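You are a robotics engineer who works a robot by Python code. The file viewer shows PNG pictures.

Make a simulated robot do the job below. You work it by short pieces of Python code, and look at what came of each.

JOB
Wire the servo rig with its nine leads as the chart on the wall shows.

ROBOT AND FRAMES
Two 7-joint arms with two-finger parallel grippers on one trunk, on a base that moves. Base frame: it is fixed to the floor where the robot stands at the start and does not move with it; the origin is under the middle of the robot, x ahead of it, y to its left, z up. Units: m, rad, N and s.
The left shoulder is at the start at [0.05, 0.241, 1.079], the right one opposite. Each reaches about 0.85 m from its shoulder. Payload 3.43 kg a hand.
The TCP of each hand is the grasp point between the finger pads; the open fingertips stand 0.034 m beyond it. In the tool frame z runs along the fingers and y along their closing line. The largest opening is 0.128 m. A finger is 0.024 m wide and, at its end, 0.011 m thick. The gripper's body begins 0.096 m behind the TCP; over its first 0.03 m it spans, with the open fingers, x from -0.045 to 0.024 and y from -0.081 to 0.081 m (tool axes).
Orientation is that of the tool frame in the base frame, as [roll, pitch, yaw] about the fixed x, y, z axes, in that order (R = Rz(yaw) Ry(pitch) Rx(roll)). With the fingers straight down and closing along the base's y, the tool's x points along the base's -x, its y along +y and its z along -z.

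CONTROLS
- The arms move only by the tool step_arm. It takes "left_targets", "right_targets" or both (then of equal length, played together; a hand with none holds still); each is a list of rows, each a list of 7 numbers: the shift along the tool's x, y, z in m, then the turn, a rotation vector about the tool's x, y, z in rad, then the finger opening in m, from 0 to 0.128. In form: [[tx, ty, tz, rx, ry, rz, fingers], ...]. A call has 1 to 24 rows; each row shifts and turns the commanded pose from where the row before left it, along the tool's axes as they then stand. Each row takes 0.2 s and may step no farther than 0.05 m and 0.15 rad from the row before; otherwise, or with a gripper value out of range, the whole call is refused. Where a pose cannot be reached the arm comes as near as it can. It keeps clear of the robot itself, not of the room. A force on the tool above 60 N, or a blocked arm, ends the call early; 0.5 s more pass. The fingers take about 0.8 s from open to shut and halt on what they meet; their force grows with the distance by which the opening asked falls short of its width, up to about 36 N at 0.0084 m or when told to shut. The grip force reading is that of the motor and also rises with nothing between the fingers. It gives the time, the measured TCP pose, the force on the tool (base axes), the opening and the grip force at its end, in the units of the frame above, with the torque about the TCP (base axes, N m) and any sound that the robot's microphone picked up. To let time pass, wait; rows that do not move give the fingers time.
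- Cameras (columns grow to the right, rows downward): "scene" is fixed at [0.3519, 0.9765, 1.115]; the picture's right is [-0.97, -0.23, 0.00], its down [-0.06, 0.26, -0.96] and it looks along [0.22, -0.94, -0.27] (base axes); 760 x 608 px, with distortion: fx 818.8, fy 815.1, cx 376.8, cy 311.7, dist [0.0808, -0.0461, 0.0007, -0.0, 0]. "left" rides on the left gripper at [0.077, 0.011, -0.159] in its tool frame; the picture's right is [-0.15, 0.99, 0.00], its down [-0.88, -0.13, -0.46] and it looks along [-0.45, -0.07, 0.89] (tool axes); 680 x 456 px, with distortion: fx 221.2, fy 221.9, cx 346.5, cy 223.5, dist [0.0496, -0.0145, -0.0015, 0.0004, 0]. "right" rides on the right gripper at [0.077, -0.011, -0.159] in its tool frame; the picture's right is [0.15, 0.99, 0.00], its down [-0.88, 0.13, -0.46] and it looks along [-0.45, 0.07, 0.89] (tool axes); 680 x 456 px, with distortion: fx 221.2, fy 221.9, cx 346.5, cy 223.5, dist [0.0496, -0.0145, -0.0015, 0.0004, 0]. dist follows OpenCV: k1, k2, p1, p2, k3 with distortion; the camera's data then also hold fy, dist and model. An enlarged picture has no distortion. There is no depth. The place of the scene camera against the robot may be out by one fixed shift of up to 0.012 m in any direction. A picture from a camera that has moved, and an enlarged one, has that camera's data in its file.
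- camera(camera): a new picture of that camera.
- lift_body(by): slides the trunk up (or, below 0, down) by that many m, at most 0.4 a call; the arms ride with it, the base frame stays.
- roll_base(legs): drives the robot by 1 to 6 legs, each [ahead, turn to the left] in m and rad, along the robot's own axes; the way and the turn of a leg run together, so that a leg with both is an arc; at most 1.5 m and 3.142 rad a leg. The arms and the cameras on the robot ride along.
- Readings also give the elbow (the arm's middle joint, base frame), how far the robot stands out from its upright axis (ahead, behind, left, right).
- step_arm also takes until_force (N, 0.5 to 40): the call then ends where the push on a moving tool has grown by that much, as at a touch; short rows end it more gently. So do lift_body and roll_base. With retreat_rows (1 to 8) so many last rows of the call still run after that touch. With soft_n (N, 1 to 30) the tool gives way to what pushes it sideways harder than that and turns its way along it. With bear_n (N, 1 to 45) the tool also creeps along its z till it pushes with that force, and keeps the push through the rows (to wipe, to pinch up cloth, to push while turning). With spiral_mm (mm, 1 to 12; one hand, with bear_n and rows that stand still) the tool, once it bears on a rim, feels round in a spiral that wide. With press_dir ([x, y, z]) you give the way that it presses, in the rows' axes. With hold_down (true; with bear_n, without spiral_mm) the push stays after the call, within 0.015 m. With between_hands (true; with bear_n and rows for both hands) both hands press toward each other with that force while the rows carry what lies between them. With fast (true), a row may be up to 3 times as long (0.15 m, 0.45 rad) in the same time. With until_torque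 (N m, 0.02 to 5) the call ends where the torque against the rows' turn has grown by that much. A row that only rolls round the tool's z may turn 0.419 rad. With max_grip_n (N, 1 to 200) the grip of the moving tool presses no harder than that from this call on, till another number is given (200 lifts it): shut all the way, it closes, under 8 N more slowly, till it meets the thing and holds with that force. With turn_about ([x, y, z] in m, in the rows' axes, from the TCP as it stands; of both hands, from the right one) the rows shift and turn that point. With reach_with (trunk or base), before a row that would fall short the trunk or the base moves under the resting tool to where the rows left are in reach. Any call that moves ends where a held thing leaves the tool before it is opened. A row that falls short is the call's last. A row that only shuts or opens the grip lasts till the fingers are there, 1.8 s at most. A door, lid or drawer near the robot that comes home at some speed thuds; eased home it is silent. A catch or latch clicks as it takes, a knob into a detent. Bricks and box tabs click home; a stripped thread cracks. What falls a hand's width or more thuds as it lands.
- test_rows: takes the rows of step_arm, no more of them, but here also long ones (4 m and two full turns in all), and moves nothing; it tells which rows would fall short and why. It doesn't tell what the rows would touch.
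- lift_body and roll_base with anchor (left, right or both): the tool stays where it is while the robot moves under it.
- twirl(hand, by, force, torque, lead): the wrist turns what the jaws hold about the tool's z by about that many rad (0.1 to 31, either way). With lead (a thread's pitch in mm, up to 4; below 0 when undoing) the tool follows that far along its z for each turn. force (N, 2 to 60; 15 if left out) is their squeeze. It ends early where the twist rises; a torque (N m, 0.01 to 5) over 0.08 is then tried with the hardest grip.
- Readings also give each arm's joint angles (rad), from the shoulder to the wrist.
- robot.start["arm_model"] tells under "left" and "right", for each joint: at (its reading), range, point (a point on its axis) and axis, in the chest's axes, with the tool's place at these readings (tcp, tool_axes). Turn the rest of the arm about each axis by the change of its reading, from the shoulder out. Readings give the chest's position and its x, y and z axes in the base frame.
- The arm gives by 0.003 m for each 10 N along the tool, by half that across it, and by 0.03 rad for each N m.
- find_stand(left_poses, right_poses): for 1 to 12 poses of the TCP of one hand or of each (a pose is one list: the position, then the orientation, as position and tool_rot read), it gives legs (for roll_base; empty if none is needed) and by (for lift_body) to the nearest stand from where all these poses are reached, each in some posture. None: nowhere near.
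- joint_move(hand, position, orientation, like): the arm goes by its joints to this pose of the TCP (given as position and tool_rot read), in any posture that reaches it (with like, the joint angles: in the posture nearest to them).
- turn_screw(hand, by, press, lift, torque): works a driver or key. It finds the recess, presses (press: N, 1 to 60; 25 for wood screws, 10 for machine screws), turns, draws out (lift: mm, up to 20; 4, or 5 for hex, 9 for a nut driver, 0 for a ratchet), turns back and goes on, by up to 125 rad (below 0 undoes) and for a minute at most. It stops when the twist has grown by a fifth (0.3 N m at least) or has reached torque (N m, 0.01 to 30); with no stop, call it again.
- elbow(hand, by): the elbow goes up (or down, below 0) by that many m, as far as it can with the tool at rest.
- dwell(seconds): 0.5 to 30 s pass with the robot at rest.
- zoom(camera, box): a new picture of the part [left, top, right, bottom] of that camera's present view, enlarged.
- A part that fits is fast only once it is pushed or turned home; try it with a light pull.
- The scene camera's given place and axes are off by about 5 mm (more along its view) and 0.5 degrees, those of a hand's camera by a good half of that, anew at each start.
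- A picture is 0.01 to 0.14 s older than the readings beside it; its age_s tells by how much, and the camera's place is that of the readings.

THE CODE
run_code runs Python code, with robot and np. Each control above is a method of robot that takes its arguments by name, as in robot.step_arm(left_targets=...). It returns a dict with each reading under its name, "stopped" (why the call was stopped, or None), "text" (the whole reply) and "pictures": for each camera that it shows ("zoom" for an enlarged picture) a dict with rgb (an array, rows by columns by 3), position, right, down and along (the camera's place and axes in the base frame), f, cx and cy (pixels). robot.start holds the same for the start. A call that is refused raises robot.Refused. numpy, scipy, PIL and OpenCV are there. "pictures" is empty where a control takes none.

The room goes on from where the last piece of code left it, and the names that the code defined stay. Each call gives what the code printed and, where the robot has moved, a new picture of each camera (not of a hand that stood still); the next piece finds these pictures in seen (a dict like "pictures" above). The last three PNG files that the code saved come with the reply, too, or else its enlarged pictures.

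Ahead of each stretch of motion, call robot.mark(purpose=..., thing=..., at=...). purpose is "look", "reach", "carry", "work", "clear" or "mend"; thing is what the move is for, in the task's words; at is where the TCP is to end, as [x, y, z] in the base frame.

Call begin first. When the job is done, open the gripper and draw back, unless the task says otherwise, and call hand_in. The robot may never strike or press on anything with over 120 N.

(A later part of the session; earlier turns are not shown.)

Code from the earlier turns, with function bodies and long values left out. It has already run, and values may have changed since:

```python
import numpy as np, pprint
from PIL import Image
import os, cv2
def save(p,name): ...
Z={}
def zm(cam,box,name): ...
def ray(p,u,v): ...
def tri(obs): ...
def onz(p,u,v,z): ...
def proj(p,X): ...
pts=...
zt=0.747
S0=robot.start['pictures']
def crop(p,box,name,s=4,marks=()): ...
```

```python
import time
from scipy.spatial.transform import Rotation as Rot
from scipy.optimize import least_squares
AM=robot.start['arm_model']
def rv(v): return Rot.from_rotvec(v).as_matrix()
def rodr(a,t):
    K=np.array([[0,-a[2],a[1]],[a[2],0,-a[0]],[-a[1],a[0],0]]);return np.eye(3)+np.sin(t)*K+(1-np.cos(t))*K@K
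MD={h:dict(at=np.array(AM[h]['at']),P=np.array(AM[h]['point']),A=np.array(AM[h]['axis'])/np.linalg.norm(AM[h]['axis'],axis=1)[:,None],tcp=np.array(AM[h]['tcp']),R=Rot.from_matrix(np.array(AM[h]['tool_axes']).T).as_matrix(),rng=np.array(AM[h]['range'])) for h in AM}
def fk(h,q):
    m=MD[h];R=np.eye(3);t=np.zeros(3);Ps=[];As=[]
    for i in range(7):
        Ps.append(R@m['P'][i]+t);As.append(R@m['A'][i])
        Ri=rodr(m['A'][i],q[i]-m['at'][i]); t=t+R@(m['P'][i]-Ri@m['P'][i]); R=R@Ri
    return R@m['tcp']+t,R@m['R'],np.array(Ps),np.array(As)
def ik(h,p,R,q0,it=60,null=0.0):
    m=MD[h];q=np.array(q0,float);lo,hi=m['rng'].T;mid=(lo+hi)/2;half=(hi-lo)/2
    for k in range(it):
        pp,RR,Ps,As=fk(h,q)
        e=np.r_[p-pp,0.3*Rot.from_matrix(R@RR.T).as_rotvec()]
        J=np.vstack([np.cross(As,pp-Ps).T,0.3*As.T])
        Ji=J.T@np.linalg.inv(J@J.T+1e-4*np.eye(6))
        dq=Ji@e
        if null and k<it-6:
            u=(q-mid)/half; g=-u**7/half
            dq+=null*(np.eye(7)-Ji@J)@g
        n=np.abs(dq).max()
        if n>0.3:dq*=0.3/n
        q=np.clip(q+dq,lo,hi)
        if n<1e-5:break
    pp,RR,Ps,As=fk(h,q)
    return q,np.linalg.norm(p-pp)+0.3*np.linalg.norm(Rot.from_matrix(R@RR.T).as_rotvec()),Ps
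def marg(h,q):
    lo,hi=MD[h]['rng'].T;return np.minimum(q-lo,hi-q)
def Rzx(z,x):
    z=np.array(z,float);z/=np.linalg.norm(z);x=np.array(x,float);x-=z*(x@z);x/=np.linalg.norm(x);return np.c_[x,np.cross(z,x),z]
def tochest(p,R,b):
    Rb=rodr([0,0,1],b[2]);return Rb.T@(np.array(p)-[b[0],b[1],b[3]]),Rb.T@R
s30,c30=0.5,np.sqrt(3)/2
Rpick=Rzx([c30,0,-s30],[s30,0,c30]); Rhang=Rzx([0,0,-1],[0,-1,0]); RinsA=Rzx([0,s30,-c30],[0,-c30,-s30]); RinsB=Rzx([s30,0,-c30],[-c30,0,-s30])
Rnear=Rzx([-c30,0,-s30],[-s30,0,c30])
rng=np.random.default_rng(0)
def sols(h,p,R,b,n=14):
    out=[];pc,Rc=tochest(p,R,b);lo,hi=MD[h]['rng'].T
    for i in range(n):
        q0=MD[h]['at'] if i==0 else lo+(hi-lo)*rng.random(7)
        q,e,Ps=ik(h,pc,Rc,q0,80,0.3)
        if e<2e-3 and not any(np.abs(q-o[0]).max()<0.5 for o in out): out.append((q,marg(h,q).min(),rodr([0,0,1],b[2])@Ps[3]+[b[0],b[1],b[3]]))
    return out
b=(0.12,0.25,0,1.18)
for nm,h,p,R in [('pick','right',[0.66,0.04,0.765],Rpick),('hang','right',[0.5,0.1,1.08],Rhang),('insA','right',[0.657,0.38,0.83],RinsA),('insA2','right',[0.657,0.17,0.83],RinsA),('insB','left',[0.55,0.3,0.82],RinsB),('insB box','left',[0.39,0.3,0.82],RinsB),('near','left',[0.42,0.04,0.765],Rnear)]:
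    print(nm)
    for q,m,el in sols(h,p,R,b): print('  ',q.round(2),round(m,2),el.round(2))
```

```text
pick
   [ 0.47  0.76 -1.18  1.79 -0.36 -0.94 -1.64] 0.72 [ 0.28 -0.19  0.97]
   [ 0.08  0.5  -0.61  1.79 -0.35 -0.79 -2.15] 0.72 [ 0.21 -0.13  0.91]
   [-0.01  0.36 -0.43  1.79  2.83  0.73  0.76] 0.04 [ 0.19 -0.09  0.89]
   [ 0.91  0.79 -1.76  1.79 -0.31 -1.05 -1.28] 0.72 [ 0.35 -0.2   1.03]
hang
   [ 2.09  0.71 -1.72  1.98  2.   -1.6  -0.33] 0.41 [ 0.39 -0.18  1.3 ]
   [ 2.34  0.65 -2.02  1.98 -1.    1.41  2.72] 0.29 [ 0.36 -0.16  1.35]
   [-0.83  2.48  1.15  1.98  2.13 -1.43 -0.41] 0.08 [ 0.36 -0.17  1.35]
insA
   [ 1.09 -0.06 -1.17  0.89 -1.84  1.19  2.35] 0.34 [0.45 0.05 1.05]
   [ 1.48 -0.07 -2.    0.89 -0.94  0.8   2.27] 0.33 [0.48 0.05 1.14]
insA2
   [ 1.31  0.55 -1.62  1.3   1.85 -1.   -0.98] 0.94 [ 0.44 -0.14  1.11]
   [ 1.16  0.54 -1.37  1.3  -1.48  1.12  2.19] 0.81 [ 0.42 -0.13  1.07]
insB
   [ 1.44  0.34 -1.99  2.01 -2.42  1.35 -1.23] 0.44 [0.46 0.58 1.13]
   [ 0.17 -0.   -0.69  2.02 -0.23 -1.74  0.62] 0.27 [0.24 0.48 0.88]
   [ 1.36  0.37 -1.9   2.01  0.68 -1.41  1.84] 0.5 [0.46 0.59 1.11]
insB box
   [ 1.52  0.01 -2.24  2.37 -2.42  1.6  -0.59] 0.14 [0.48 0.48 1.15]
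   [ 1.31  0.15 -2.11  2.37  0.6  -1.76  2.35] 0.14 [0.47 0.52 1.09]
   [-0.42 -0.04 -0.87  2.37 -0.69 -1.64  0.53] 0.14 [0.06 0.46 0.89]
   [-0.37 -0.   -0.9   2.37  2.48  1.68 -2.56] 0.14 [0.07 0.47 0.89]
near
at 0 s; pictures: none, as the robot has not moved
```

```python
qpick=np.array([0.47,0.76,-1.18,1.79,-0.36,-0.94,-1.64]);qhang=np.array([2.09,0.71,-1.72,1.98,2.,-1.6,-0.33]);qinsA=np.array([1.31,0.55,-1.62,1.3,1.85,-1.,-0.98]);qinsB=np.array([1.6,0.5,-1.6,2.0,-1.8,1.5,-1.3])
poses=[('pickW','right',[0.675,-0.057,0.764],Rpick,qpick),('pickO6','right',[0.66,0.135,0.764],Rpick,qpick),('hang','right',[0.53,0.13,1.08],Rhang,qhang),('base','right',[0.657,0.385,0.83],RinsA,qinsA),('claw','right',[0.657,0.177,0.83],RinsA,qinsA),('batt','right',[0.405,0.367,0.82],RinsA,qinsA),('sens','right',[0.405,0.194,0.82],RinsA,qinsA),
('ch1','left',[0.548,0.378,0.81],RinsB,qinsB),('ch6','left',[0.548,0.203,0.81],RinsB,qinsB),('hP','left',[0.497,0.36,0.81],RinsB,qinsB),('take','left',[0.52,0.2,0.89],RinsB,qinsB)]
for b in [(0.12,0.25,0,1.18),(0.08,0.25,0,1.18),(0.08,0.32,0,1.18),(0.10,0.2,0.2,1.18),(0.10,0.15,0.35,1.18),(0.12,0.08,0.5,1.18),(0.08,0.2,0.3,1.18),(0.08,0.2,0.3,1.1)]:
    print(b)
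    for nm,h,p,R,q0 in poses:
        q,e,Ps=ik(h,*tochest(p,R,b),q0,60,0.3)
        print('   %-7s'%nm,q.round(2),'m %.2f e %.3f'%(marg(h,q).min(),e),'elbow',(rodr([0,0,1],b[2])@Ps[3]+[b[0],b[1],b[3]]).round(2),'wrist in chest',Ps[5].round(2))
```

```text
8 -1.7   2.02  1.11 -0.93  0.02] m 0.50 e 0.000 elbow [ 0.39 -0.05  1.07] wrist in chest [ 0.33 -0.07 -0.16]
   sens    [ 1.11  1.07 -1.64  2.19  1.37 -0.85 -0.52] m 0.33 e 0.000 elbow [ 0.28 -0.18  1.11] wrist in chest [ 0.33 -0.24 -0.16]
   ch1     [ 1.41  0.37 -1.95  1.9  -2.42  1.28 -1.36] m 0.44 e 0.000 elbow [0.42 0.66 1.13] wrist in chest [ 0.35  0.06 -0.17]
   ch6     [ 1.33 -0.17 -1.87  1.38 -2.3   1.34 -1.39] m 0.23 e 0.000 elbow [0.42 0.49 1.1 ] wrist in chest [ 0.35 -0.12 -0.17]
   hP      [ 1.43  0.29 -2.02  2.01 -2.44  1.37 -1.18] m 0.43 e 0.000 elbow [0.43 0.63 1.13] wrist in chest [ 0.3   0.04 -0.17]
   take    [ 1.55 -0.17 -1.82  1.57 -2.11  1.44 -1.3 ] m 0.23 e 0.000 elbow [0.43 0.49 1.17] wrist in chest [ 0.32 -0.12 -0.09]
(0.1, 0.2, 0.2, 1.18)
   pickW   [ 0.33  1.05 -1.07  1.82 -0.39 -0.87 -1.41] m 0.69 e 0.000 elbow [ 0.31 -0.27  1.02] wrist in chest [ 0.31 -0.33 -0.3 ]
   pickO6  [ 0.44  0.54 -1.15  1.73 -0.43 -1.22 -1.63] m 0.78 e 0.000 elbow [ 0.35 -0.14  0.93] wrist in chest [ 0.34 -0.13 -0.3 ]
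   hang    [ 2.11  0.68 -1.79  1.88  2.01 -1.57 -0.22] m 0.43 e 0.000 elbow [ 0.45 -0.16  1.31] wrist in chest [ 0.41 -0.15  0.14]
   base    [ 1.27  0.09 -1.52  0.92  1.63 -0.97 -0.66] m 0.50 e 0.000 elbow [0.49 0.02 1.09] wrist in chest [ 0.56 -0.05 -0.15]
   claw    [ 1.22  0.71 -1.5   1.41  1.71 -0.98 -0.8 ] m 1.03 e 0.000 elbow [ 0.46 -0.16  1.1 ] wrist in chest [ 0.52 -0.25 -0.15]
   batt    [ 1.17  0.29 -1.71  1.94  0.93 -0.99  0.39] m 0.58 e 0.000 elbow [ 0.48 -0.04  1.06] wrist in chest [ 0.31 -0.01 -0.16]
   sens    [ 1.07  0.91 -1.69  2.32  0.93 -0.9   0.13] m 0.19 e 0.000 elbow [ 0.42 -0.22  1.08] wrist in chest [ 0.27 -0.18 -0.16]
   ch1     [ 1.34  0.56 -1.87  1.95 -2.48  1.16 -1.67] m 0.39 e 0.000 elbow [0.33 0.64 1.11] wrist in chest [ 0.36  0.11 -0.17]
   ch6     [ 1.38 -0.01 -1.93  1.66 -2.35  1.27 -1.43] m 0.39 e 0.000 elbow [0.4  0.48 1.12] wrist in chest [ 0.32 -0.06 -0.17]
   hP      [ 1.33  0.55 -1.93  2.11 -2.56  1.27 -1.51] m 0.30 e 0.000 elbow [0.33 0.64 1.11] wrist in chest [ 0.31  0.1  -0.17]
   take    [ 1.6  -0.01 -1.87  1.85 -2.16  1.36 -1.34] m 0.40 e 0.000 elbow [0.41 0.49 1.18] wrist in chest [ 0.3  -0.06 -0.09]
(0.1, 0.15, 0.35, 1.18)
   pickW   [ 0.22  1.1  -1.04  1.92 -0.43 -1.04 -1.3 ] m 0.60 e 0.000 elbow [ 0.36 -0.3   1.03] wrist in chest [ 0.28 -0.32 -0.3 ]
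   pickO6  [ 0.38  0.52 -1.08  1.75 -0.48 -1.34 -1.6 ] m 0.67 e 0.000 elbow [ 0.38 -0.15  0.93] wrist in chest [ 0.33 -0.14 -0.3 ]
   hang    [ 2.13  0.73 -1.79  1.93  2.01 -1.58 -0.06] m 0.43 e 0.000 elbow [ 0.49 -0.17  1.3 ] wrist in chest [ 0.4  -0.17  0.14]
   base    [ 1.28  0.19 -1.53  0.98  1.6  -0.92 -0.52] m 0.59 e 0.000 elbow [0.52 0.01 1.09] wrist in chest [ 0.56 -0.08 -0.15]
   claw    [ 1.22  0.83 -1.53  1.53  1.65 -0.9  -0.63] m 0.98 e 0.000 elbow [ 0.5  -0.19  1.1 ] wrist in chest [ 0.49 -0.28 -0.15]
   batt    [ 1.18  0.29 -1.7   1.9   0.88 -1.01  0.52] m 0.61 e 0.000 elbow [ 0.51 -0.03  1.06] wrist in chest [ 0.32 -0.01 -0.16]
   sens    [ 1.04  0.89 -1.68  2.36  0.78 -0.95  0.37] m 0.16 e 0.000 elbow [ 0.48 -0.21  1.07] wrist in chest [ 0.26 -0.17 -0.16]
   ch1     [ 1.34  0.52 -1.84  1.84 -2.4   1.05 -1.88] m 0.46 e 0.000 elbow [0.27 0.61 1.11] wrist in chest [ 0.39  0.1  -0.17]
   ch6     [ 1.37 -0.01 -1.91  1.64 -2.36  1.2  -1.58] m 0.39 e 0.000 elbow [0.36 0.48 1.11] wrist in chest [ 0.33 -0.06 -0.17]
   hP      [ 1.31  0.55 -1.87  2.02 -2.51  1.15 -1.74] m 0.35 e 0.000 elbow [0.26 0.62 1.1 ] wrist in chest [ 0.33  0.1  -0.17]
   take    [ 1.57  0.02 -1.85  1.85 -2.19  1.3  -1.5 ] m 0.42 e 0.000 elbow [0.36 0.49 1.18] wrist in chest [ 0.3  -0.06 -0.09]
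(0.12, 0.08, 0.5, 1.18)
   pickW   [ 0.11  1.06 -1.01  2.02 -0.47 -1.28 -1.26] m 0.49 e 0.000 elbow [ 0.43 -0.32  1.01] wrist in chest [ 0.24 -0.29 -0.3 ]
   pickO6  [ 0.28  0.42 -0.98  1.75 -0.58 -1.47 -1.61] m 0.54 e 0.000 elbow [ 0.41 -0.16  0.9 ] wrist in chest [ 0.32 -0.11 -0.3 ]
   hang    [ 2.13  0.71 -1.78  1.97  2.02 -1.57  0.14] m 0.44 e 0.000 elbow [ 0.56 -0.17  1.31] wrist in chest [ 0.38 -0.15  0.14]
   base    [ 1.29  0.23 -1.56  1.02  1.53 -0.88 -0.33] m 0.63 e 0.000 elbow [ 0.56 -0.01  1.1 ] wrist in chest [ 0.56 -0.09 -0.15]
   claw    [ 1.24  0.9  -1.58  1.68  1.51 -0.83 -0.35] m 0.84 e 0.000 elbow [ 0.56 -0.22  1.11] wrist in chest [ 0.46 -0.28 -0.15]
   batt    [ 1.18  0.21 -1.69  1.81  0.84 -1.04  0.67] m 0.61 e 0.000 elbow [ 0.55 -0.01  1.06] wrist in chest [ 0.33  0.01 -0.16]
   sens    [ 1.02  0.76 -1.68  2.35  0.63 -1.08  0.65] m 0.16 e 0.000 elbow [ 0.55 -0.18  1.05] wrist in chest [ 0.25 -0.14 -0.16]
   ch1     [ 1.35  0.53 -1.84  1.75 -2.3   0.92 -2.12] m 0.56 e 0.000 elbow [0.22 0.57 1.12] wrist in chest [ 0.41  0.11 -0.17]
   ch6     [ 1.37  0.07 -1.91  1.71 -2.38  1.13 -1.72] m 0.47 e 0.000 elbow [0.31 0.46 1.11] wrist in chest [ 0.33 -0.04 -0.17]
   hP      [ 1.3   0.61 -1.83  1.96 -2.44  1.02 -2.  ] m 0.43 e 0.000 elbow [0.19 0.58 1.1 ] wrist in chest [ 0.36  0.12 -0.17]
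   take    [ 1.56  0.11 -1.84  1.92 -2.22  1.23 -1.65] m 0.51 e 0.000 elbow [0.31 0.48 1.17] wrist in chest [ 0.31 -0.03 -0.09]
(0.08, 0.2, 0.3, 1.18)
   pickW   [ 0.27  1.15 -1.04  1.82 -0.41 -0.87 -1.29] m 0.69 e 0.000 elbow [ 0.33 -0.26  1.04] wrist in chest [ 0.3  -0.36 -0.3 ]
   pickO6  [ 0.42  0.63 -1.1   1.75 -0.41 -1.23 -1.58] m 0.76 e 0.000 elbow [ 0.36 -0.14  0.94] wrist in chest [ 0.34 -0.17 -0.3 ]
   hang    [ 2.13  0.81 -1.82  1.9   1.98 -1.61 -0.21] m 0.40 e 0.000 elbow [ 0.45 -0.16  1.3 ] wrist in chest [ 0.41 -0.2   0.14]
   base    [ 1.27  0.23 -1.51  0.98  1.64 -0.96 -0.64] m 0.64 e 0.000 elbow [0.49 0.02 1.09] wrist in chest [ 0.57 -0.11 -0.15]
   claw    [ 1.21  0.83 -1.49  1.43  1.74 -0.96 -0.82] m 1.04 e 0.000 elbow [ 0.46 -0.16  1.1 ] wrist in chest [ 0.51 -0.31 -0.15]
   batt    [ 1.18  0.41 -1.7   1.97  0.92 -0.97  0.41] m 0.54 e 0.000 elbow [ 0.49 -0.04  1.07] wrist in chest [ 0.32 -0.05 -0.16]
   sens    [ 1.06  1.04 -1.67  2.34  0.92 -0.86  0.14] m 0.17 e 0.000 elbow [ 0.42 -0.22  1.09] wrist in chest [ 0.27 -0.21 -0.16]
   ch1     [ 1.37  0.4  -1.87  1.78 -2.39  1.09 -1.77] m 0.47 e 0.000 elbow [0.3  0.63 1.11] wrist in chest [ 0.39  0.07 -0.17]
   ch6     [ 1.33 -0.12 -1.87  1.49 -2.34  1.23 -1.59] m 0.29 e 0.000 elbow [0.36 0.48 1.1 ] wrist in chest [ 0.34 -0.1  -0.17]
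   hP      [ 1.36  0.41 -1.91  1.96 -2.48  1.19 -1.61] m 0.38 e 0.000 elbow [0.3  0.63 1.11] wrist in chest [ 0.33  0.06 -0.17]
   take    [ 1.54 -0.09 -1.82  1.7  -2.17  1.33 -1.5 ] m 0.31 e 0.000 elbow [0.36 0.49 1.17] wrist in chest [ 0.31 -0.1  -0.09]
(0.08, 0.2, 0.3, 1.1)
   pickW   [ 0.35  1.31 -1.    2.05 -0.2  -0.95 -1.4 ] m 0.46 e 0.000 elbow [ 0.33 -0.29  1.01] wrist in chest [ 0.3  -0.36 -0.22]
   pickO6  [ 0.51  0.7  -1.06  1.98 -0.26 -1.4  -1.71] m 0.54 e 0.000 elbow [ 0.38 -0.16  0.89] wrist in chest [ 0.34 -0.17 -0.22]
   hang    [ 2.32  0.74 -1.84  1.75  2.14 -1.72 -0.29] m 0.28 e 0.000 elbow [ 0.43 -0.15  1.26] wrist in chest [ 0.41 -0.2   0.22]
   base    [ 1.41  0.28 -1.5   1.09  1.68 -1.06 -0.54] m 0.69 e 0.000 elbow [0.51 0.01 1.05] wrist in chest [ 0.57 -0.11 -0.07]
   claw    [ 1.36  0.88 -1.47  1.53  1.78 -1.09 -0.73] m 0.92 e 0.000 elbow [ 0.46 -0.17  1.06] wrist in chest [ 0.51 -0.31 -0.07]
   batt    [ 1.4   0.42 -1.67  2.08  1.12 -1.03  0.48] m 0.43 e 0.000 elbow [ 0.5  -0.03  1.05] wrist in chest [ 0.32 -0.05 -0.08]
   sens    [ 1.31  1.08 -1.64  2.47  1.18 -0.97  0.17] m 0.04 e 0.000 elbow [ 0.43 -0.22  1.06] wrist in chest [ 0.27 -0.21 -0.08]
   ch1     [ 1.53  0.44 -1.8   1.89 -2.21  1.18 -1.81] m 0.62 e 0.000 elbow [0.3  0.64 1.08] wrist in chest [ 0.39  0.07 -0.09]
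   ch6     [ 1.53 -0.1  -1.8   1.6  -2.16  1.29 -1.59] m 0.30 e 0.000 elbow [0.36 0.49 1.08] wrist in chest [ 0.34 -0.1  -0.09]
   hP      [ 1.54  0.44 -1.84  2.08 -2.27  1.26 -1.64] m 0.44 e 0.000 elbow [0.3  0.64 1.09] wrist in chest [ 0.33  0.06 -0.09]
   take    [ 1.76 -0.08 -1.74  1.74 -1.95  1.35 -1.53] m 0.32 e 0.000 elbow [0.36 0.49 1.15] wrist in chest [ 0.31 -0.1  -0.01]
at 0 s; pictures: none, as the robot has not moved
```

```python
zm('left',[170,0,400,154],'g1'); 
print(tri([(S0['left'],258,121),(S0['right'],370,14)]),tri([(S0['left'],340,108),(S0['right'],470,31)]))
for u,v in [(258,121),(340,108),(357,60),(353,5)]: print(onz(S0['left'],u,v,0.08),onz(S0['left'],u,v,0.2))
print(robot.find_stand(right_poses=[[0.657,0.385,0.83]+list(Rot.from_matrix(RinsA).as_euler('xyz')),[0.675,-0.057,0.764]+list(Rot.from_matrix(Rpick).as_euler('xyz'))],left_poses=[[0.548,0.203,0.81]+list(Rot.from_matrix(RinsB).as_euler('xyz'))])['text'])
zm('left',[0,0,360,240],'g2');
```

```text
(array([ 0.195 , -0.1353,  0.4315]), [8.3, 8.3]) (array([0.1905, 0.1328, 0.409 ]), [2.3, 2.3])
[ 0.1858 -0.2683  0.08  ] [ 0.1866 -0.2247  0.2   ]
[0.1866 0.1226 0.08  ] [0.1874 0.1258 0.2   ]
[0.0247 0.2213 0.08  ] [0.0422 0.2143 0.2   ]
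[-0.1427  0.2263  0.08  ] [-0.1079  0.2188  0.2   ]
legs: [[0.0, 0.983], [0.2704, 0.0], [0.0, -0.721]]
by: 0.0
at 0 s; pictures: scene, g1.png, g2.png
```

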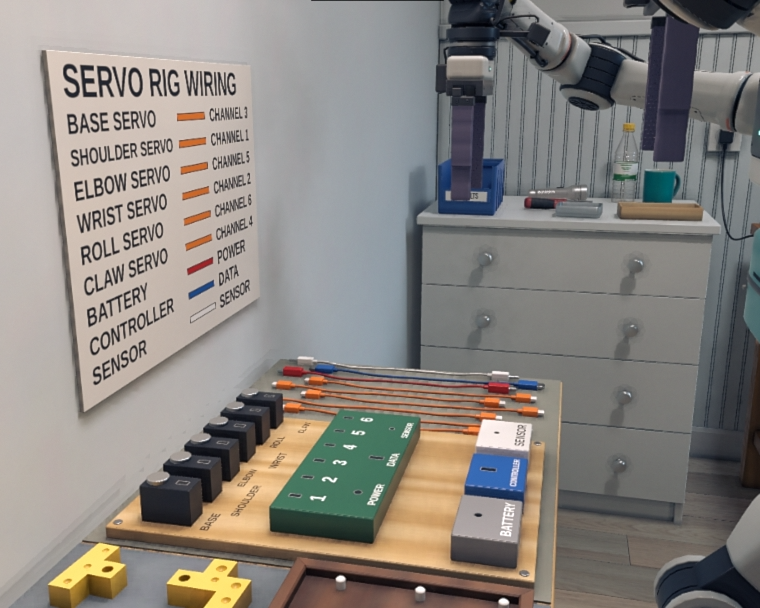

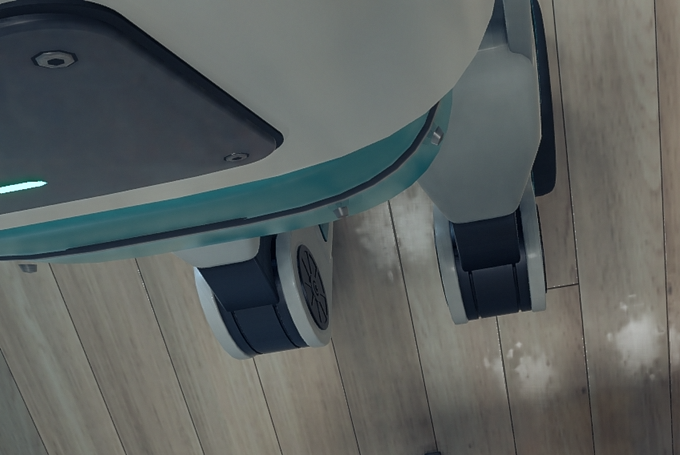

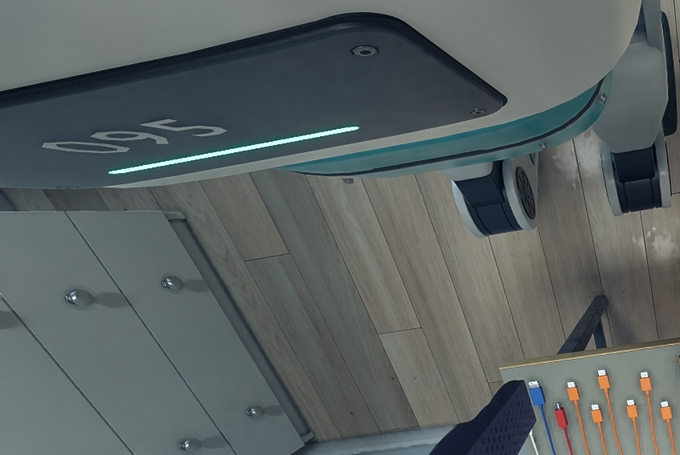

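```python
ST={}
def upd(r,show=True):
    for k,v in r.items():
        if k not in('pictures','text'): ST[k]=v
    if show:
        print('t',r.get('t'),'stopped',r.get('stopped'))
        for h in('right','left'):
            if h+'_position' in r: print(' ',h,r[h+'_position'],r[h+'_tool_rot'],'F',r.get(h+'_force'),'w',r.get(h+'_grip_width'),r.get(h+'_grasp_force'),'q',np.round(r.get(h+'_joint angles'),2))
    return r
def pose(h): return np.array(ST[h+'_position'],float),Rot.from_euler('xyz',ST[h+'_tool_rot']).as_matrix()
def eul(R): return [float(a) for a in Rot.from_matrix(R).as_euler('xyz')]
upd(robot.start,False)
robot.mark(purpose='reach',thing='first orange lead',at=[0.66,0.135,0.765])
r=upd(robot.lift_body(by=0.10))
r=upd(robot.roll_base(legs=[[0,1.107],[0.2236,0],[0,-0.907]]))
print(r['text'])
```

```text
t 1.8 stopped None
  right [0.4869, -0.148, 1.1073] [-3.141, -0.001, 3.141] F [0.3, 0.6, -0.2] w 0.1282 0.1 q [ 1.72  0.5  -1.26  1.49 -1.46  1.96 -2.11]
  left [0.2693, 0.1427, 1.1831] [-3.139, -0.001, -3.138] F [-0.2, -0.7, -0.7] w 0.128 0.1 q [ 2.02  0.66 -1.14  2.09 -0.86  1.94 -1.49]
t 9.0 stopped None
  right [0.6006, 0.1594, 1.1086] [-3.14, 0.001, -2.931] F [0.3, -0.2, 0.3] w 0.1282 0.1 q [ 1.72  0.5  -1.26  1.49 -1.46  1.96 -2.11]
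  left [0.3285, 0.3968, 1.185] [-3.14, 0.001, -2.93] F [-0.2, -0.2, -0.4] w 0.128 0.0 q [ 2.02  0.66 -1.14  2.09 -0.86  1.94 -1.49]
t: 9.0
left_position: [0.3285, 0.3968, 1.185]
left_tool_rot: [-3.14, 0.001, -2.93]
left_force: [-0.2, -0.2, -0.4]
left_wrist_torque: [-0.02, -0.02, -0.03]
left_grip_width: 0.128
left_grasp_force: 0.0
left_joint angles: [2.023, 0.663, -1.143, 2.091, -0.862, 1.943, -1.492]
left_elbow: [0.2803, 0.6669, 1.2987]
right_position: [0.6006, 0.1594, 1.1086]
right_tool_rot: [-3.14, 0.001, -2.931]
right_force: [0.3, -0.2, 0.3]
right_wrist_torque: [-0.01, 0.0, 0.04]
right_grip_width: 0.1282
right_grasp_force: 0.1
right_joint angles: [1.721, 0.503, -1.262, 1.489, -1.461, 1.96, -2.114]
right_elbow: [0.4931, -0.0948, 1.2283]
trunk travel left (down, up): [-0.351, 0.05]
robot x, y, heading: [0.0944, 0.1968, 0.204]
stands out: [0.533, 0.28, 0.486, 0.444]
chest position: [0.0961, 0.2012, 1.1796]
chest axes: [[0.978, 0.2085, 0.0], [-0.2085, 0.978, 0.0], [0.0, 0.0, 1.0]]
at 9 s; pictures: scene, right, left
```

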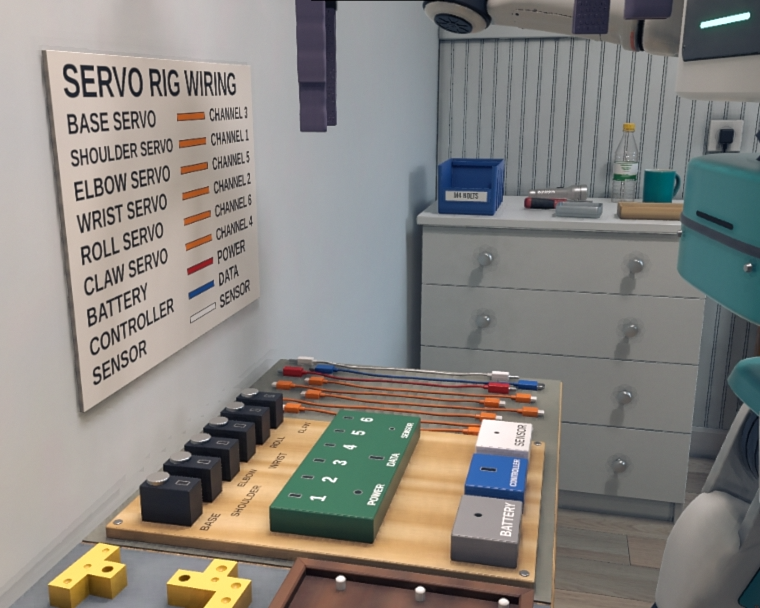

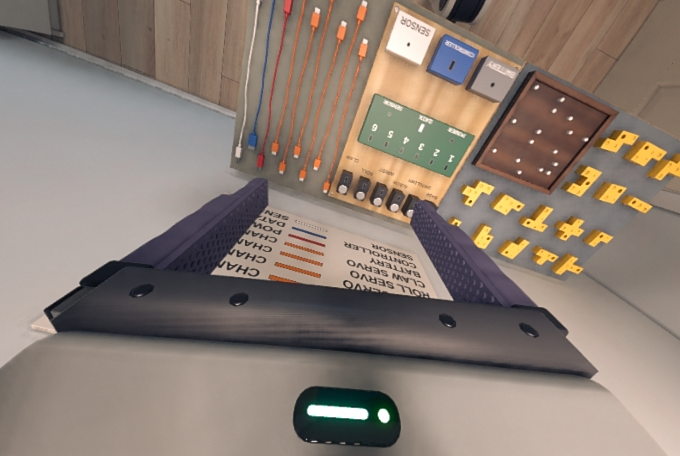

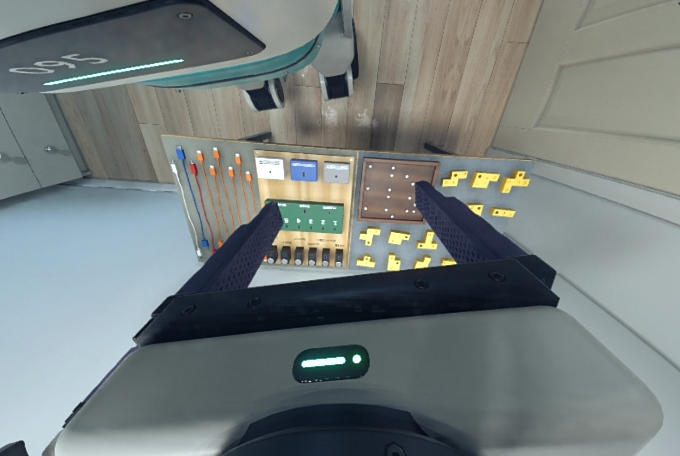

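```python
zm('right',[335,90,475,184],'h1')
zm('right',[325,150,445,230],'h2')
zm('right',[225,120,345,200],'h3')
zm('right',[380,5,520,99],'h4')
zm('left',[250,150,363,226],'h5')
zm('left',[250,200,363,276],'h6')
for n in ['h1','h2','h3']: save(Z[n],n+'.png')
```

```text
at 9 s; pictures: h1.png, h2.png, h3.png
```

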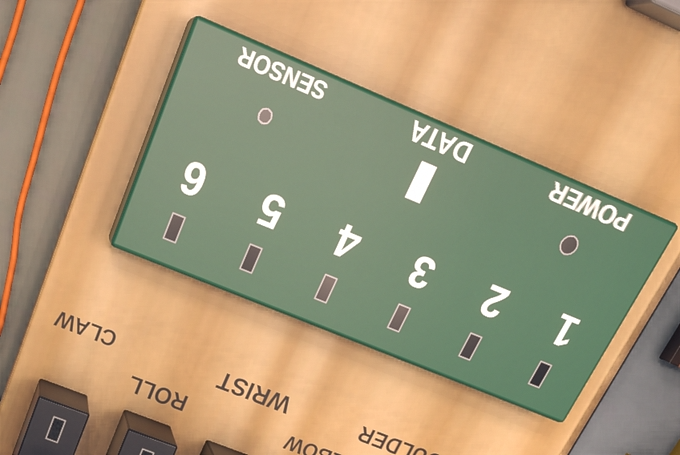

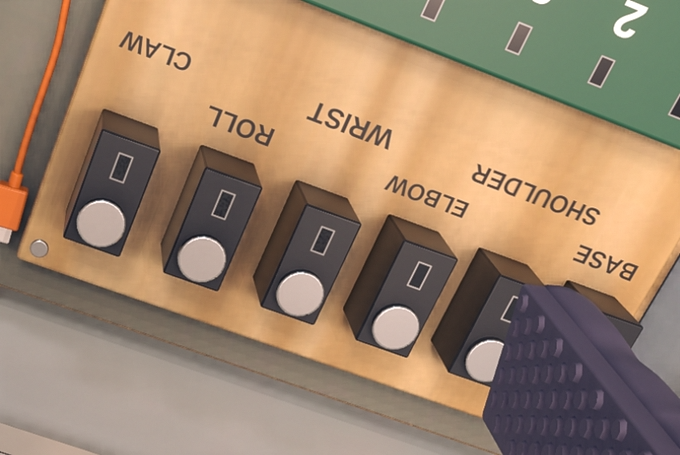

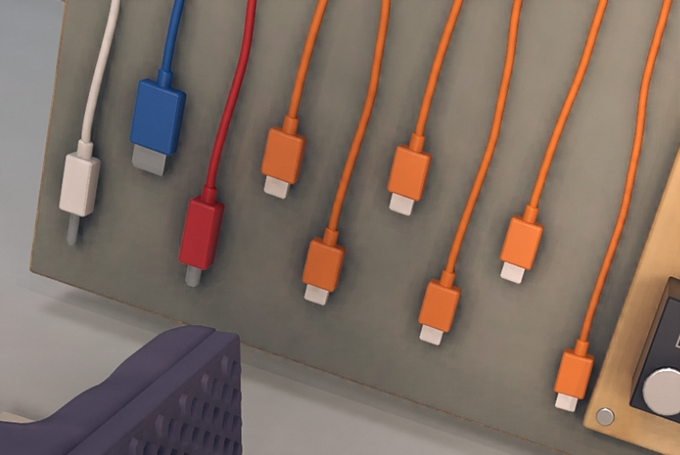

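```python
from scipy.ndimage import gaussian_filter, map_coordinates
from scipy.optimize import minimize
def projN(p,X):
    X=np.asarray(X,float)-p['position']
    z=X@p['along'];return np.stack([p['cx']+p['f']*(X@p['right'])/z,p['cy']+p['f']*(X@p['down'])/z],-1)
def rect(p,c,hx,hy,res=0.0001,ex=(1,0,0),ey=(0,1,0),col=False):
    a=np.arange(-hx,hx+res/2,res);b=np.arange(-hy,hy+res/2,res)
    X=np.array(c)+a[:,None,None]*np.array(ex)+b[None,:,None]*np.array(ey)
    uv=projN(p,X).astype(np.float32)
    im=p['rgb'] if col else cv2.cvtColor(p['rgb'],cv2.COLOR_RGB2GRAY).astype(np.float32)
    return cv2.remap(im,uv[...,0],uv[...,1],cv2.INTER_CUBIC,borderMode=cv2.BORDER_REPLICATE)
def symc(p,c,hx,hy,srch=0.002):
    res=0.0001
    I=rect(p,c,hx+srch,hy+srch,res); I=gaussian_filter(I,1.0)-gaussian_filter(I,12)
    n=int(round(srch/res));nx=int(round(hx/res));ny=int(round(hy/res));cx0,cy0=(I.shape[0]-1)//2,(I.shape[1]-1)//2
    S=np.zeros((2*n-1,2*n-1))
    for i in range(-n+1,n):
        for j in range(-n+1,n):
            W=I[cx0+i-nx:cx0+i+nx+1,cy0+j-ny:cy0+j+ny+1];W=W-W.mean()
            S[i+n-1,j+n-1]=(W*W[::-1,::-1]).sum()/(W*W).sum()
    i,j=np.unravel_index(S.argmax(),S.shape);i=min(max(i,1),S.shape[0]-2);j=min(max(j,1),S.shape[1]-2)
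    di=0.5*(S[i-1,j]-S[i+1,j])/(S[i-1,j]-2*S[i,j]+S[i+1,j]);dj=0.5*(S[i,j-1]-S[i,j+1])/(S[i,j-1]-2*S[i,j]+S[i,j+1])
    X=np.array(c)+[(i+di-n+1)*res,(j+dj-n+1)*res,0]
    return projN(p,X),S.max()
SZ={k:(0.0065,0.0037) for k in['ch1','ch2','ch3','ch4','ch5','ch6','base','shoulder','elbow','wrist','roll','claw']}
SZ.update(hD=(0.008,0.004),C=(0.008,0.004),hS=(0.004,0.004),S=(0.004,0.004),hP=(0.005,0.005),B=(0.005,0.005),screw=(0.005,0.005))
ZS={k:0.777 for k in SZ};ZS.update({k:0.787 for k in['base','shoulder','elbow','wrist','roll','claw']})
raw={
'ch6':[('c2',394,75),('b1',252,292),('b2',385,311),('h1',174,228)],
'ch5':[('c2',356,129),('b1',289,297),('b2',423,307),('h1',251,258)],
'ch4':[('c2',315,189),('b1',325,302),('b2',462,302),('h1',326,288)],
'ch3':[('c2',271,253),('b1',362,307),('b2',501,298),('h1',399,318)],
'ch2':[('c2',224,324),('b1',398,311),('b2',540,294),('h1',470,347)],
'ch1':[('c2',171,400),('b1',434,316),('h1',540,375)],
'hS':[('c2',576,121),('b1',301,241),('b2',401,263),('h1',265,116)],
'hD':[('c2',512,243),('b1',379,252),('b2',481,254),('h1',421,182)],
'hP':[('c2',434,387),('b1',455,262),('h1',569,245)],
'S':[('c3',387,92),('b1',358,105),('b2',375,157)],
'C':[('c3',354,241),('b1',464,123)],
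'B':[('c3',311,425),('b1',565,139)],
'claw':[('c1',583,62),('h2',122,167)],
'roll':[('c1',530,115),('b1',233,388),('h2',223,204)],
'wrist':[('c1',472,174),('b1',273,392),('h2',322,240)],
'elbow':[('c1',407,239),('b1',313,396),('h2',419,275)],
'shoulder':[('c1',337,310),('b1',353,401)],
'base':[('c1',258,389),('b1',392,405)]}
OBS=[]
for k,o in raw.items():
    for n,u,v in o:
        uv,s=symc(Z[n],onz(Z[n],u,v,ZS[k]),*SZ[k]); OBS.append((k,n,uv))
        if s<0.7 or np.linalg.norm(uv-[u,v])>1.5: print(k,n,uv,(u,v),s)
for n in ['h4','h5','h6']: save(Z[n],n+'.png')
```

```text
ch2 c2 [223.2868 322.6581] (224, 324) 0.9707625508308411
wrist b1 [275.1862 392.2781] (273, 392) 0.8043028116226196
elbow b1 [313.555  396.8514] (313, 396) 0.6254518628120422
shoulder b1 [354.0115 401.7474] (353, 401) 0.5690425634384155
base b1 [393.2586 405.0384] (392, 405) 0.13205111026763916
at 9 s; pictures: h4.png, h5.png, h6.png
```

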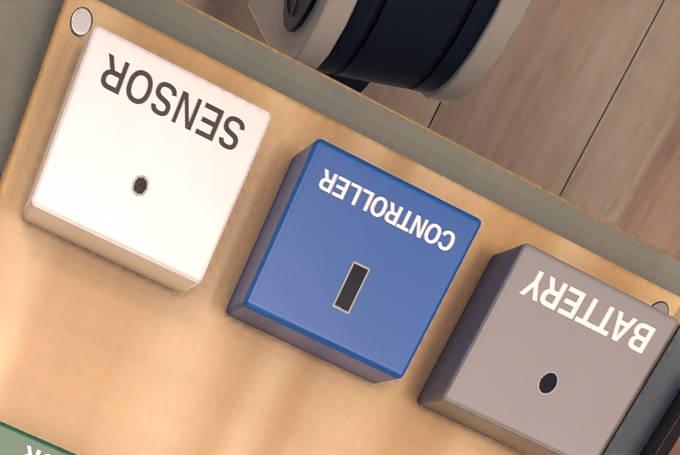

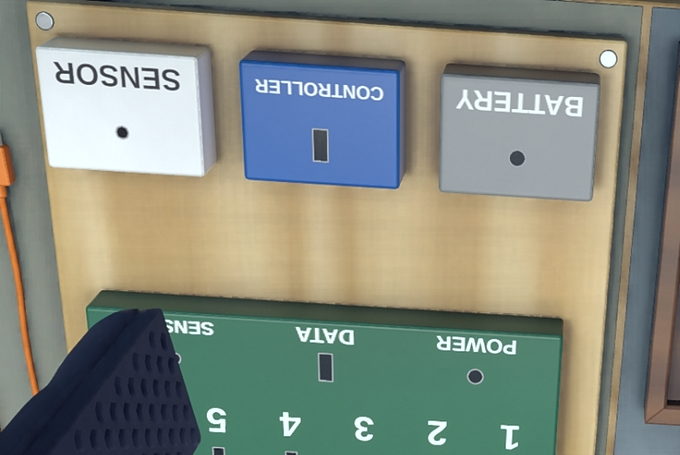

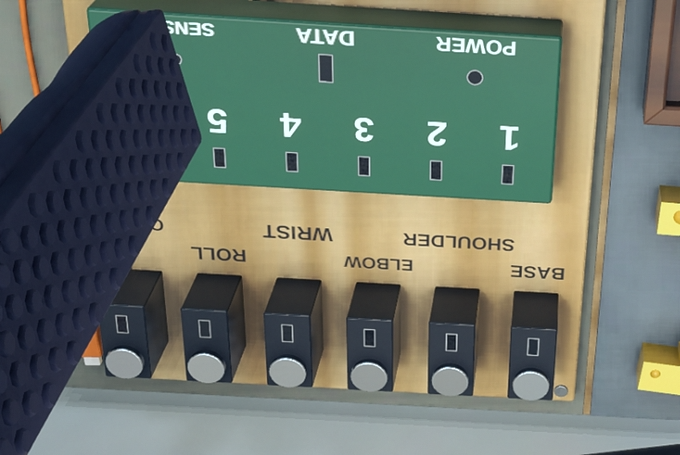

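```python
raw2={'S':[('h4',140,185),('h5',122,132)],'C':[('h4',351,287),('h5',320,146)],'B':[('h4',548,382),('h5',517,158)],'hD':[('h6',326,68)],'hP':[('h6',475,77)],
'ch5':[('h6',220,158)],'ch4':[('h6',292,162)],'ch3':[('h6',364,166)],'ch2':[('h6',436,170)],'ch1':[('h6',508,174)],
'claw':[('h6',122,324)],'roll':[('h6',204,329)],'wrist':[('h6',287,333)],'elbow':[('h6',369,338)],'shoulder':[('h6',451,342)],'base':[('h6',533,347)]}
OBS=[o for o in OBS if not(o[1]=='b1' and o[0] in('wrist','elbow','shoulder','base'))]
for k,o in raw2.items():
    for n,u,v in o:
        uv,s=symc(Z[n],onz(Z[n],u,v,ZS[k]),*SZ[k]); OBS.append((k,n,uv))
        if s<0.7 or np.linalg.norm(uv-[u,v])>1.5: print(k,n,uv,(u,v),s)
def camR(p): return Rot.from_matrix(np.c_[p['right'],p['down'],p['along']]).as_matrix()
def setcam(p,pos,R):
    q=dict(p);q['position']=np.array(pos);q['right'],q['down'],q['along']=R.T;return q
def corr(p,d):
    R=camR(p);return setcam(p,p['position']+R@d[:3],R@rv(d[3:]))
for h,n,st in [('right','b1',robot.start),('right','h1',ST),('left','b2',robot.start),('left','h6',ST)]:
    R=Rot.from_euler('xyz',st[h+'_tool_rot']).as_matrix();print(h,R.T@(Z[n]['position']-st[h+'_position']),Rot.from_matrix(R.T@camR(Z[n])).as_rotvec())
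VIEW={'c1':('scene',None),'c2':('scene',None),'c3':('scene',None),'b1':('right','r0'),'b2':('left','l0'),'h1':('right','r1'),'h2':('right','r1'),'h4':('right','r1'),'h5':('left','l1'),'h6':('left','l1')}
def bundle(OBS,VIEW,extra=None):
    names=sorted({o[0] for o in OBS});views=sorted({v[1] for v in VIEW.values() if v[1]})
    X0=np.array([tri([(Z[n],*uv) for k,n,uv in OBS if k==kk])[0] for kk in names])
    ci={'scene':0,'right':1,'left':2}
    def unpack(x): return x[:18].reshape(3,6),x[18:18+6*len(views)].reshape(-1,6),x[18+6*len(views):].reshape(-1,3)
    def f(x):
        C,V,X=unpack(x);res=[];cams={}
        for n,(c,v) in VIEW.items():
            cams[n]=corr(Z[n],C[ci[c]]+(V[views.index(v)] if v else 0))
        for k,n,uv in OBS: res+=list((projN(cams[n],X[names.index(k)])-uv)/0.4)
        res+=list(C[0]/[.008,.008,.01,.008,.008,.008])
        for i in(1,2): res+=list(C[i]/[.002,.002,.003,.004,.004,.004])
        res+=list((V/[.0007,.0007,.0007,.0015,.0015,.0015]).ravel())
        for grp in(['ch1','ch2','ch3','ch4','ch5','ch6','hS','hD','hP'],['base','shoulder','elbow','wrist','roll','claw']):
            z=np.array([X[names.index(k),2] for k in grp]);res+=list((z-z.mean())/0.00005)
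        if extra: res+=extra(C,V,X,names,cams)
        return np.array(res)
    s=least_squares(f,np.r_[np.zeros(18+6*len(views)),X0.ravel()],x_scale=0.001)
    C,V,X=unpack(s.x);print('rms px',np.sqrt(np.mean((s.fun[:2*len(OBS)]*0.4)**2)))
    return dict(zip(ci,C)),dict(zip(views,V)),dict(zip(names,X))
CAL,VC,MAP=bundle(OBS,VIEW)
pprint.pprint(CAL);pprint.pprint(VC);pprint.pprint(MAP)
```

```text
right [ 0.077  -0.0118 -0.1598] [-0.3909 -0.3359  1.3953]
right [ 0.0746 -0.0133 -0.1594] [-0.3894 -0.3348  1.3958]
left [ 0.075   0.0114 -0.1569] [-0.3485 -0.403   1.6833]
left [ 0.0755  0.011  -0.1586] [-0.3471 -0.403   1.6824]
rms px 0.06251271156536138
{'left': array([-0.0018,  0.0006, -0.0066, -0.0034, -0.0007,  0.    ]),
 'right': array([0.0016, 0.0001, 0.0077, 0.0011, 0.0002, 0.0047]),
 'scene': array([-0.0004, -0.0009, -0.0021,  0.0047,  0.002 , -0.0004])}
{'l0': array([-0.    ,  0.    , -0.0004, -0.0004,  0.0003,  0.0001]),
 'l1': array([-0.0002,  0.0001,  0.    , -0.0001, -0.0004, -0.0001]),
 'r0': array([-0.0002,  0.0003,  0.    , -0.0006, -0.0006, -0.0001]),
 'r1': array([ 0.0004, -0.0003,  0.0004,  0.0007,  0.0006,  0.0008])}
{'B': array([0.4075, 0.3711, 0.7786]),
 'C': array([0.4074, 0.2861, 0.7786]),
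 'S': array([0.4073, 0.2012, 0.7785]),
 'base': array([0.6582, 0.3908, 0.7885]),
 'ch1': array([0.5636, 0.3734, 0.7785]),
 'ch2': array([0.5636, 0.3383, 0.7785]),
 'ch3': array([0.5635, 0.3033, 0.7785]),
 'ch4': array([0.5635, 0.2683, 0.7785]),
 'ch5': array([0.5634, 0.2333, 0.7785]),
 'ch6': array([0.5634, 0.1983, 0.7785]),
 'claw': array([0.658 , 0.1807, 0.7885]),
 'elbow': array([0.6581, 0.3068, 0.7885]),
 'hD': array([0.5124, 0.286 , 0.7785]),
 'hP': array([0.5126, 0.3559, 0.7785]),
 'hS': array([0.5124, 0.216 , 0.7785]),
 'roll': array([0.658 , 0.2227, 0.7885]),
 'shoulder': array([0.6581, 0.3488, 0.7885]),
 'wrist': array([0.6581, 0.2647, 0.7885])}
at 9 s; pictures: none, as the robot has not moved
```

```python
def cc(n,cam,view=None):
    p=Z[n] if isinstance(n,str) else n
    return corr(p,CAL[cam]+(VC[view] if view else 0))
# plug frame: origin = centre of the body's front face, x = toward the tip, y = wide direction, z = thickness
PL={'orange':dict(L=0.018,W=0.012,H=0.008,tl=0.0075,tw=0.009,th=0.0035,rnd=False),
    'blue':dict(L=0.024,W=0.016,H=0.008,tl=0.010,tw=0.012,th=0.0045,rnd=False),
    'red':dict(L=0.026,W=0.011,H=0.011,tl=0.0095,tw=0.0055,th=0.0055,rnd=True),
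    'white':dict(L=0.022,W=0.009,H=0.009,tl=0.014,tw=0.0035,th=0.0035,rnd=True)}
def box_edges(lo,hi):
    E=[]
    for ax in range(3):
        o=[a for a in range(3) if a!=ax]
        for s in(0,1):
            for t in(0,1):
                a=np.zeros(3);b=np.zeros(3);a[ax]=lo[ax];b[ax]=hi[ax]
                a[o[0]]=b[o[0]]=(lo,hi)[s][o[0]];a[o[1]]=b[o[1]]=(lo,hi)[t][o[1]]
                n1=np.zeros(3);n2=np.zeros(3);n1[o[0]]=2*s-1;n2[o[1]]=2*t-1
                E.append((a,b,n1,n2))
    return E
def plug_boxes(kind):
    m=PL[kind];return [([-m['L'],-m['W']/2,-m['H']/2],[0,m['W']/2,m['H']/2]),([0,-m['tw']/2,-m['th']/2],[m['tl'],m['tw']/2,m['th']/2])]
def overlay(p,items,name=None,centre=None,half=70,s=5,pts=()):
    if centre is None: centre=items[0][1]
    c=projN(p,centre);l,t=int(c[0]-half),int(c[1]-half)
    M=np.array([[s,0,(-l+.5)*s-.5],[0,s,(-t+.5)*s-.5]],float)
    im=cv2.warpAffine(p['rgb'],M,(int(2*half*s),int(2*half*s)),flags=cv2.INTER_CUBIC)
    T=lambda X:tuple(int(round(a*16)) for a in M@np.r_[projN(p,X),1])
    for boxes,o,R,*col in items:
        if isinstance(boxes,str): boxes=plug_boxes(boxes)
        cl=R.T@(p['position']-o)
        for lo,hi in boxes:
            for a,b,n1,n2 in box_edges(lo,hi):
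                if n1@(cl-a)>0 or n2@(cl-a)>0: cv2.line(im,T(o+R@a),T(o+R@b),col[0] if col else (0,255,255),1,cv2.LINE_AA,4)
    for X in pts: cv2.circle(im,T(X),40,(255,0,255),-1,cv2.LINE_AA,4)
    if name: Image.fromarray(im).save(name+'.png')
    return im
def sheet(ims,name,cols=None):
    cols=cols or len(ims);h=max(i.shape[0] for i in ims);w=max(i.shape[1] for i in ims)
    rows=(len(ims)+cols-1)//cols;S=np.zeros((rows*h,cols*w,3),np.uint8)
    for k,i in enumerate(ims): S[k//cols*h:k//cols*h+i.shape[0],k%cols*w:k%cols*w+i.shape[1]]=i
    Image.fromarray(S).save(name+'.png')
def fitplug(kind,views,o,R,dof=(0,1,2,3,4,5),prior=(.003,.003,.003,.15,.15,.15),srch=(0.0015,0.0008,0.0005,0.0004),mask=None,rr=0.0007,parts=(0,1)):
    m=PL[kind];o0,R0=np.array(o,float),R.copy();x=np.zeros(6);dof=list(dof);prior=np.array(prior)
    P=lambda x:(o0+R0@x[:3],R0@rv(x[3:]))
    ims=[gaussian_filter(p['rgb'].astype(np.float32),(0.7,0.7,0)) for p in views]
    for sr in srch:
        o,R=P(x);M=[]
        for p,im in zip(views,ims):
            cl=R.T@(p['position']-o);pts=[];tg=[];B=plug_boxes(kind)
            for bi,(lo,hi) in enumerate(B):
                if bi not in parts: continue
                if bi==1 and m['rnd']:
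                    w=np.cross([1,0,0],cl);w/=np.linalg.norm(w)
                    for sg in(-1,1):
                        for t in np.arange(0.001,m['tl']-0.002,0.0007): pts.append(np.array([t,0,0])+sg*w*m['tw']/2);tg.append(np.array([1.,0,0]))
                    continue
                for a,b,n1,n2 in box_edges(lo,hi):
                    if (n1@(cl-a)>0)!=(n2@(cl-a)>0):
                        if bi==1 and a[0]==0 and b[0]==0: continue
                        L=np.linalg.norm(b-a);d=(b-a)/L;r_=rr if bi==0 else 0
                        nn=np.cross(d,cl-a);nn/=np.linalg.norm(nn);nn*=np.sign(nn@(n1+n2))
                        off=-r_*(n1+n2)+r_*nn
                        if bi==1 and a[0]>0 and b[0]>0: off=off-(n1+n2)*[0,1,1]*(0.0006 if kind=='orange' else np.array([0,0.0006,0.0015]))
                        for t in np.arange(0.001,L-0.0009,0.0007): pts.append(a+d*t+off);tg.append(d)
            pts=np.array(pts);tg=np.array(tg);keep=np.ones(len(pts),bool)
            for lo,hi in B:
                D=cl-pts;D/=np.linalg.norm(D,axis=1)[:,None];t1=(np.array(lo)+1e-4-pts)/(D+1e-12);t2=(np.array(hi)-1e-4-pts)/(D+1e-12)
                tn=np.minimum(t1,t2).max(1);tf=np.maximum(t1,t2).min(1);keep&=~((tf>tn)&(tn>0.0009))
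            W=o+pts@R.T
            if mask: keep&=mask(p,W)
            uv=projN(p,W);tv=projN(p,W+tg@R.T*1e-3)-uv;tv/=np.linalg.norm(tv,axis=1)[:,None];nv=np.c_[-tv[:,1],tv[:,0]]
            sc=p['f']/((o-p['position'])@p['along']);ss=np.arange(-max(sr*sc,1.5),max(sr*sc,1.5)+.01,0.25)
            keep&=(uv[:,0]>3)&(uv[:,0]<im.shape[1]-3)&(uv[:,1]>3)&(uv[:,1]<im.shape[0]-3)
            for i in np.where(keep)[0]:
                q=uv[i]+ss[:,None]*nv[i]
                g=np.linalg.norm([map_coordinates(im[...,c],(q+.6*nv[i]).T[::-1],order=1)-map_coordinates(im[...,c],(q-.6*nv[i]).T[::-1],order=1) for c in range(3)],axis=0)
                j=(g*(1-0.3*(ss/ss[-1])**2)).argmax()
                if 0<j<len(ss)-1 and g[j]>8: M.append((p,pts[i],q[j],nv[i],sc))
        def f(y):
            xx=np.zeros(6);xx[dof]=y;o,R=P(xx)
            return np.r_[[(projN(p,o+R@pt)-q)@n/sc/0.00012 for p,pt,q,n,sc in M],(y/prior[dof])]
        s=least_squares(f,x[dof],loss='cauchy',x_scale=prior[dof]);x[dof]=s.x
    r=np.abs(s.fun[:len(M)])*0.12
    return (*P(x),'n %d med %.2f mm inl %.2f'%(len(M),np.median(r),(r<0.25).mean()))
print('table',tri([(cc('a1','scene'),120,136),(cc('e1','right','r0'),71,321),(cc('h3','right','r1'),32,272)]),tri([(cc('a2','scene'),701,179),(cc('e3','right','r0'),345,195)]))
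h3=cc('h3','right','r1');a1=cc('a1','scene');e1=cc('e1','right','r0')
FAR={};ims=[]
for k,kind,u,v in [('white','white',76,214),('blue','blue',152,152),('red','red',196,266),('o1','orange',279,179),('o2','orange',319,287),('o3','orange',405,196),('o4','orange',435,329),('o5','orange',516,265),('o6','orange',569,396)]:
    o=onz(h3,u,v,0.7385+PL[kind]['H']);o[2]-=PL[kind]['H']/2
    vs=[h3,a1] if k not in('o4','o6','o5') else [h3]
    o,R,info=fitplug(kind,vs,o,np.eye(3),dof=(0,1,2,5) if len(vs)>1 else (0,1,5));FAR[k]=(kind,o,R)
    print(k,o,'bottom',round(o[2]-PL[kind]['H']/2,4),'yaw',round(eul(R)[2],3),info);ims.append(overlay(h3,[(kind,o,R)],centre=o-[.005,0,0],half=60,s=3))
sheet(ims,'s1',3)
sheet([overlay(a1,[FAR[k]],centre=FAR[k][1]-[.005,0,0],half=100,s=2.5) for k in['white','blue','red','o1','o2','o3']],'s2',3)
crop(Z['h3'],[530,310,680,455],'s3',6)
```

```text
table (array([ 0.7366, -0.0733,  0.7419]), [0.4, 0.4, 0.8]) (array([ 0.3462, -0.0733,  0.7418]), [0.1, 0.1])
white [ 0.7059 -0.0591  0.7431] bottom 0.7386 yaw 0.033 n 171 med 0.11 mm inl 0.73
blue [ 0.6722 -0.0361  0.7411] bottom 0.7371 yaw -0.008 n 201 med 0.10 mm inl 0.81
red [ 0.7108 -0.012   0.7422] bottom 0.7367 yaw -0.005 n 192 med 0.09 mm inl 0.97
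o1 [0.666  0.0128 0.742 ] bottom 0.738 yaw -0.002 n 164 med 0.12 mm inl 0.73
o2 [0.7025 0.0364 0.7419] bottom 0.7379 yaw -0.004 n 145 med 0.08 mm inl 0.79
o3 [0.656  0.0599 0.74  ] bottom 0.736 yaw 0.016 n 182 med 0.10 mm inl 0.79
o4 [0.7022 0.0854 0.7425] bottom 0.7385 yaw 0.014 n 115 med 0.12 mm inl 0.77
o5 [0.666  0.1097 0.7425] bottom 0.7385 yaw 0.006 n 107 med 0.16 mm inl 0.61
o6 [0.7107 0.1463 0.7425] bottom 0.7385 yaw 0.048 n 115 med 0.16 mm inl 0.66
at 9 s; pictures: s1.png, s2.png, s3.png
```

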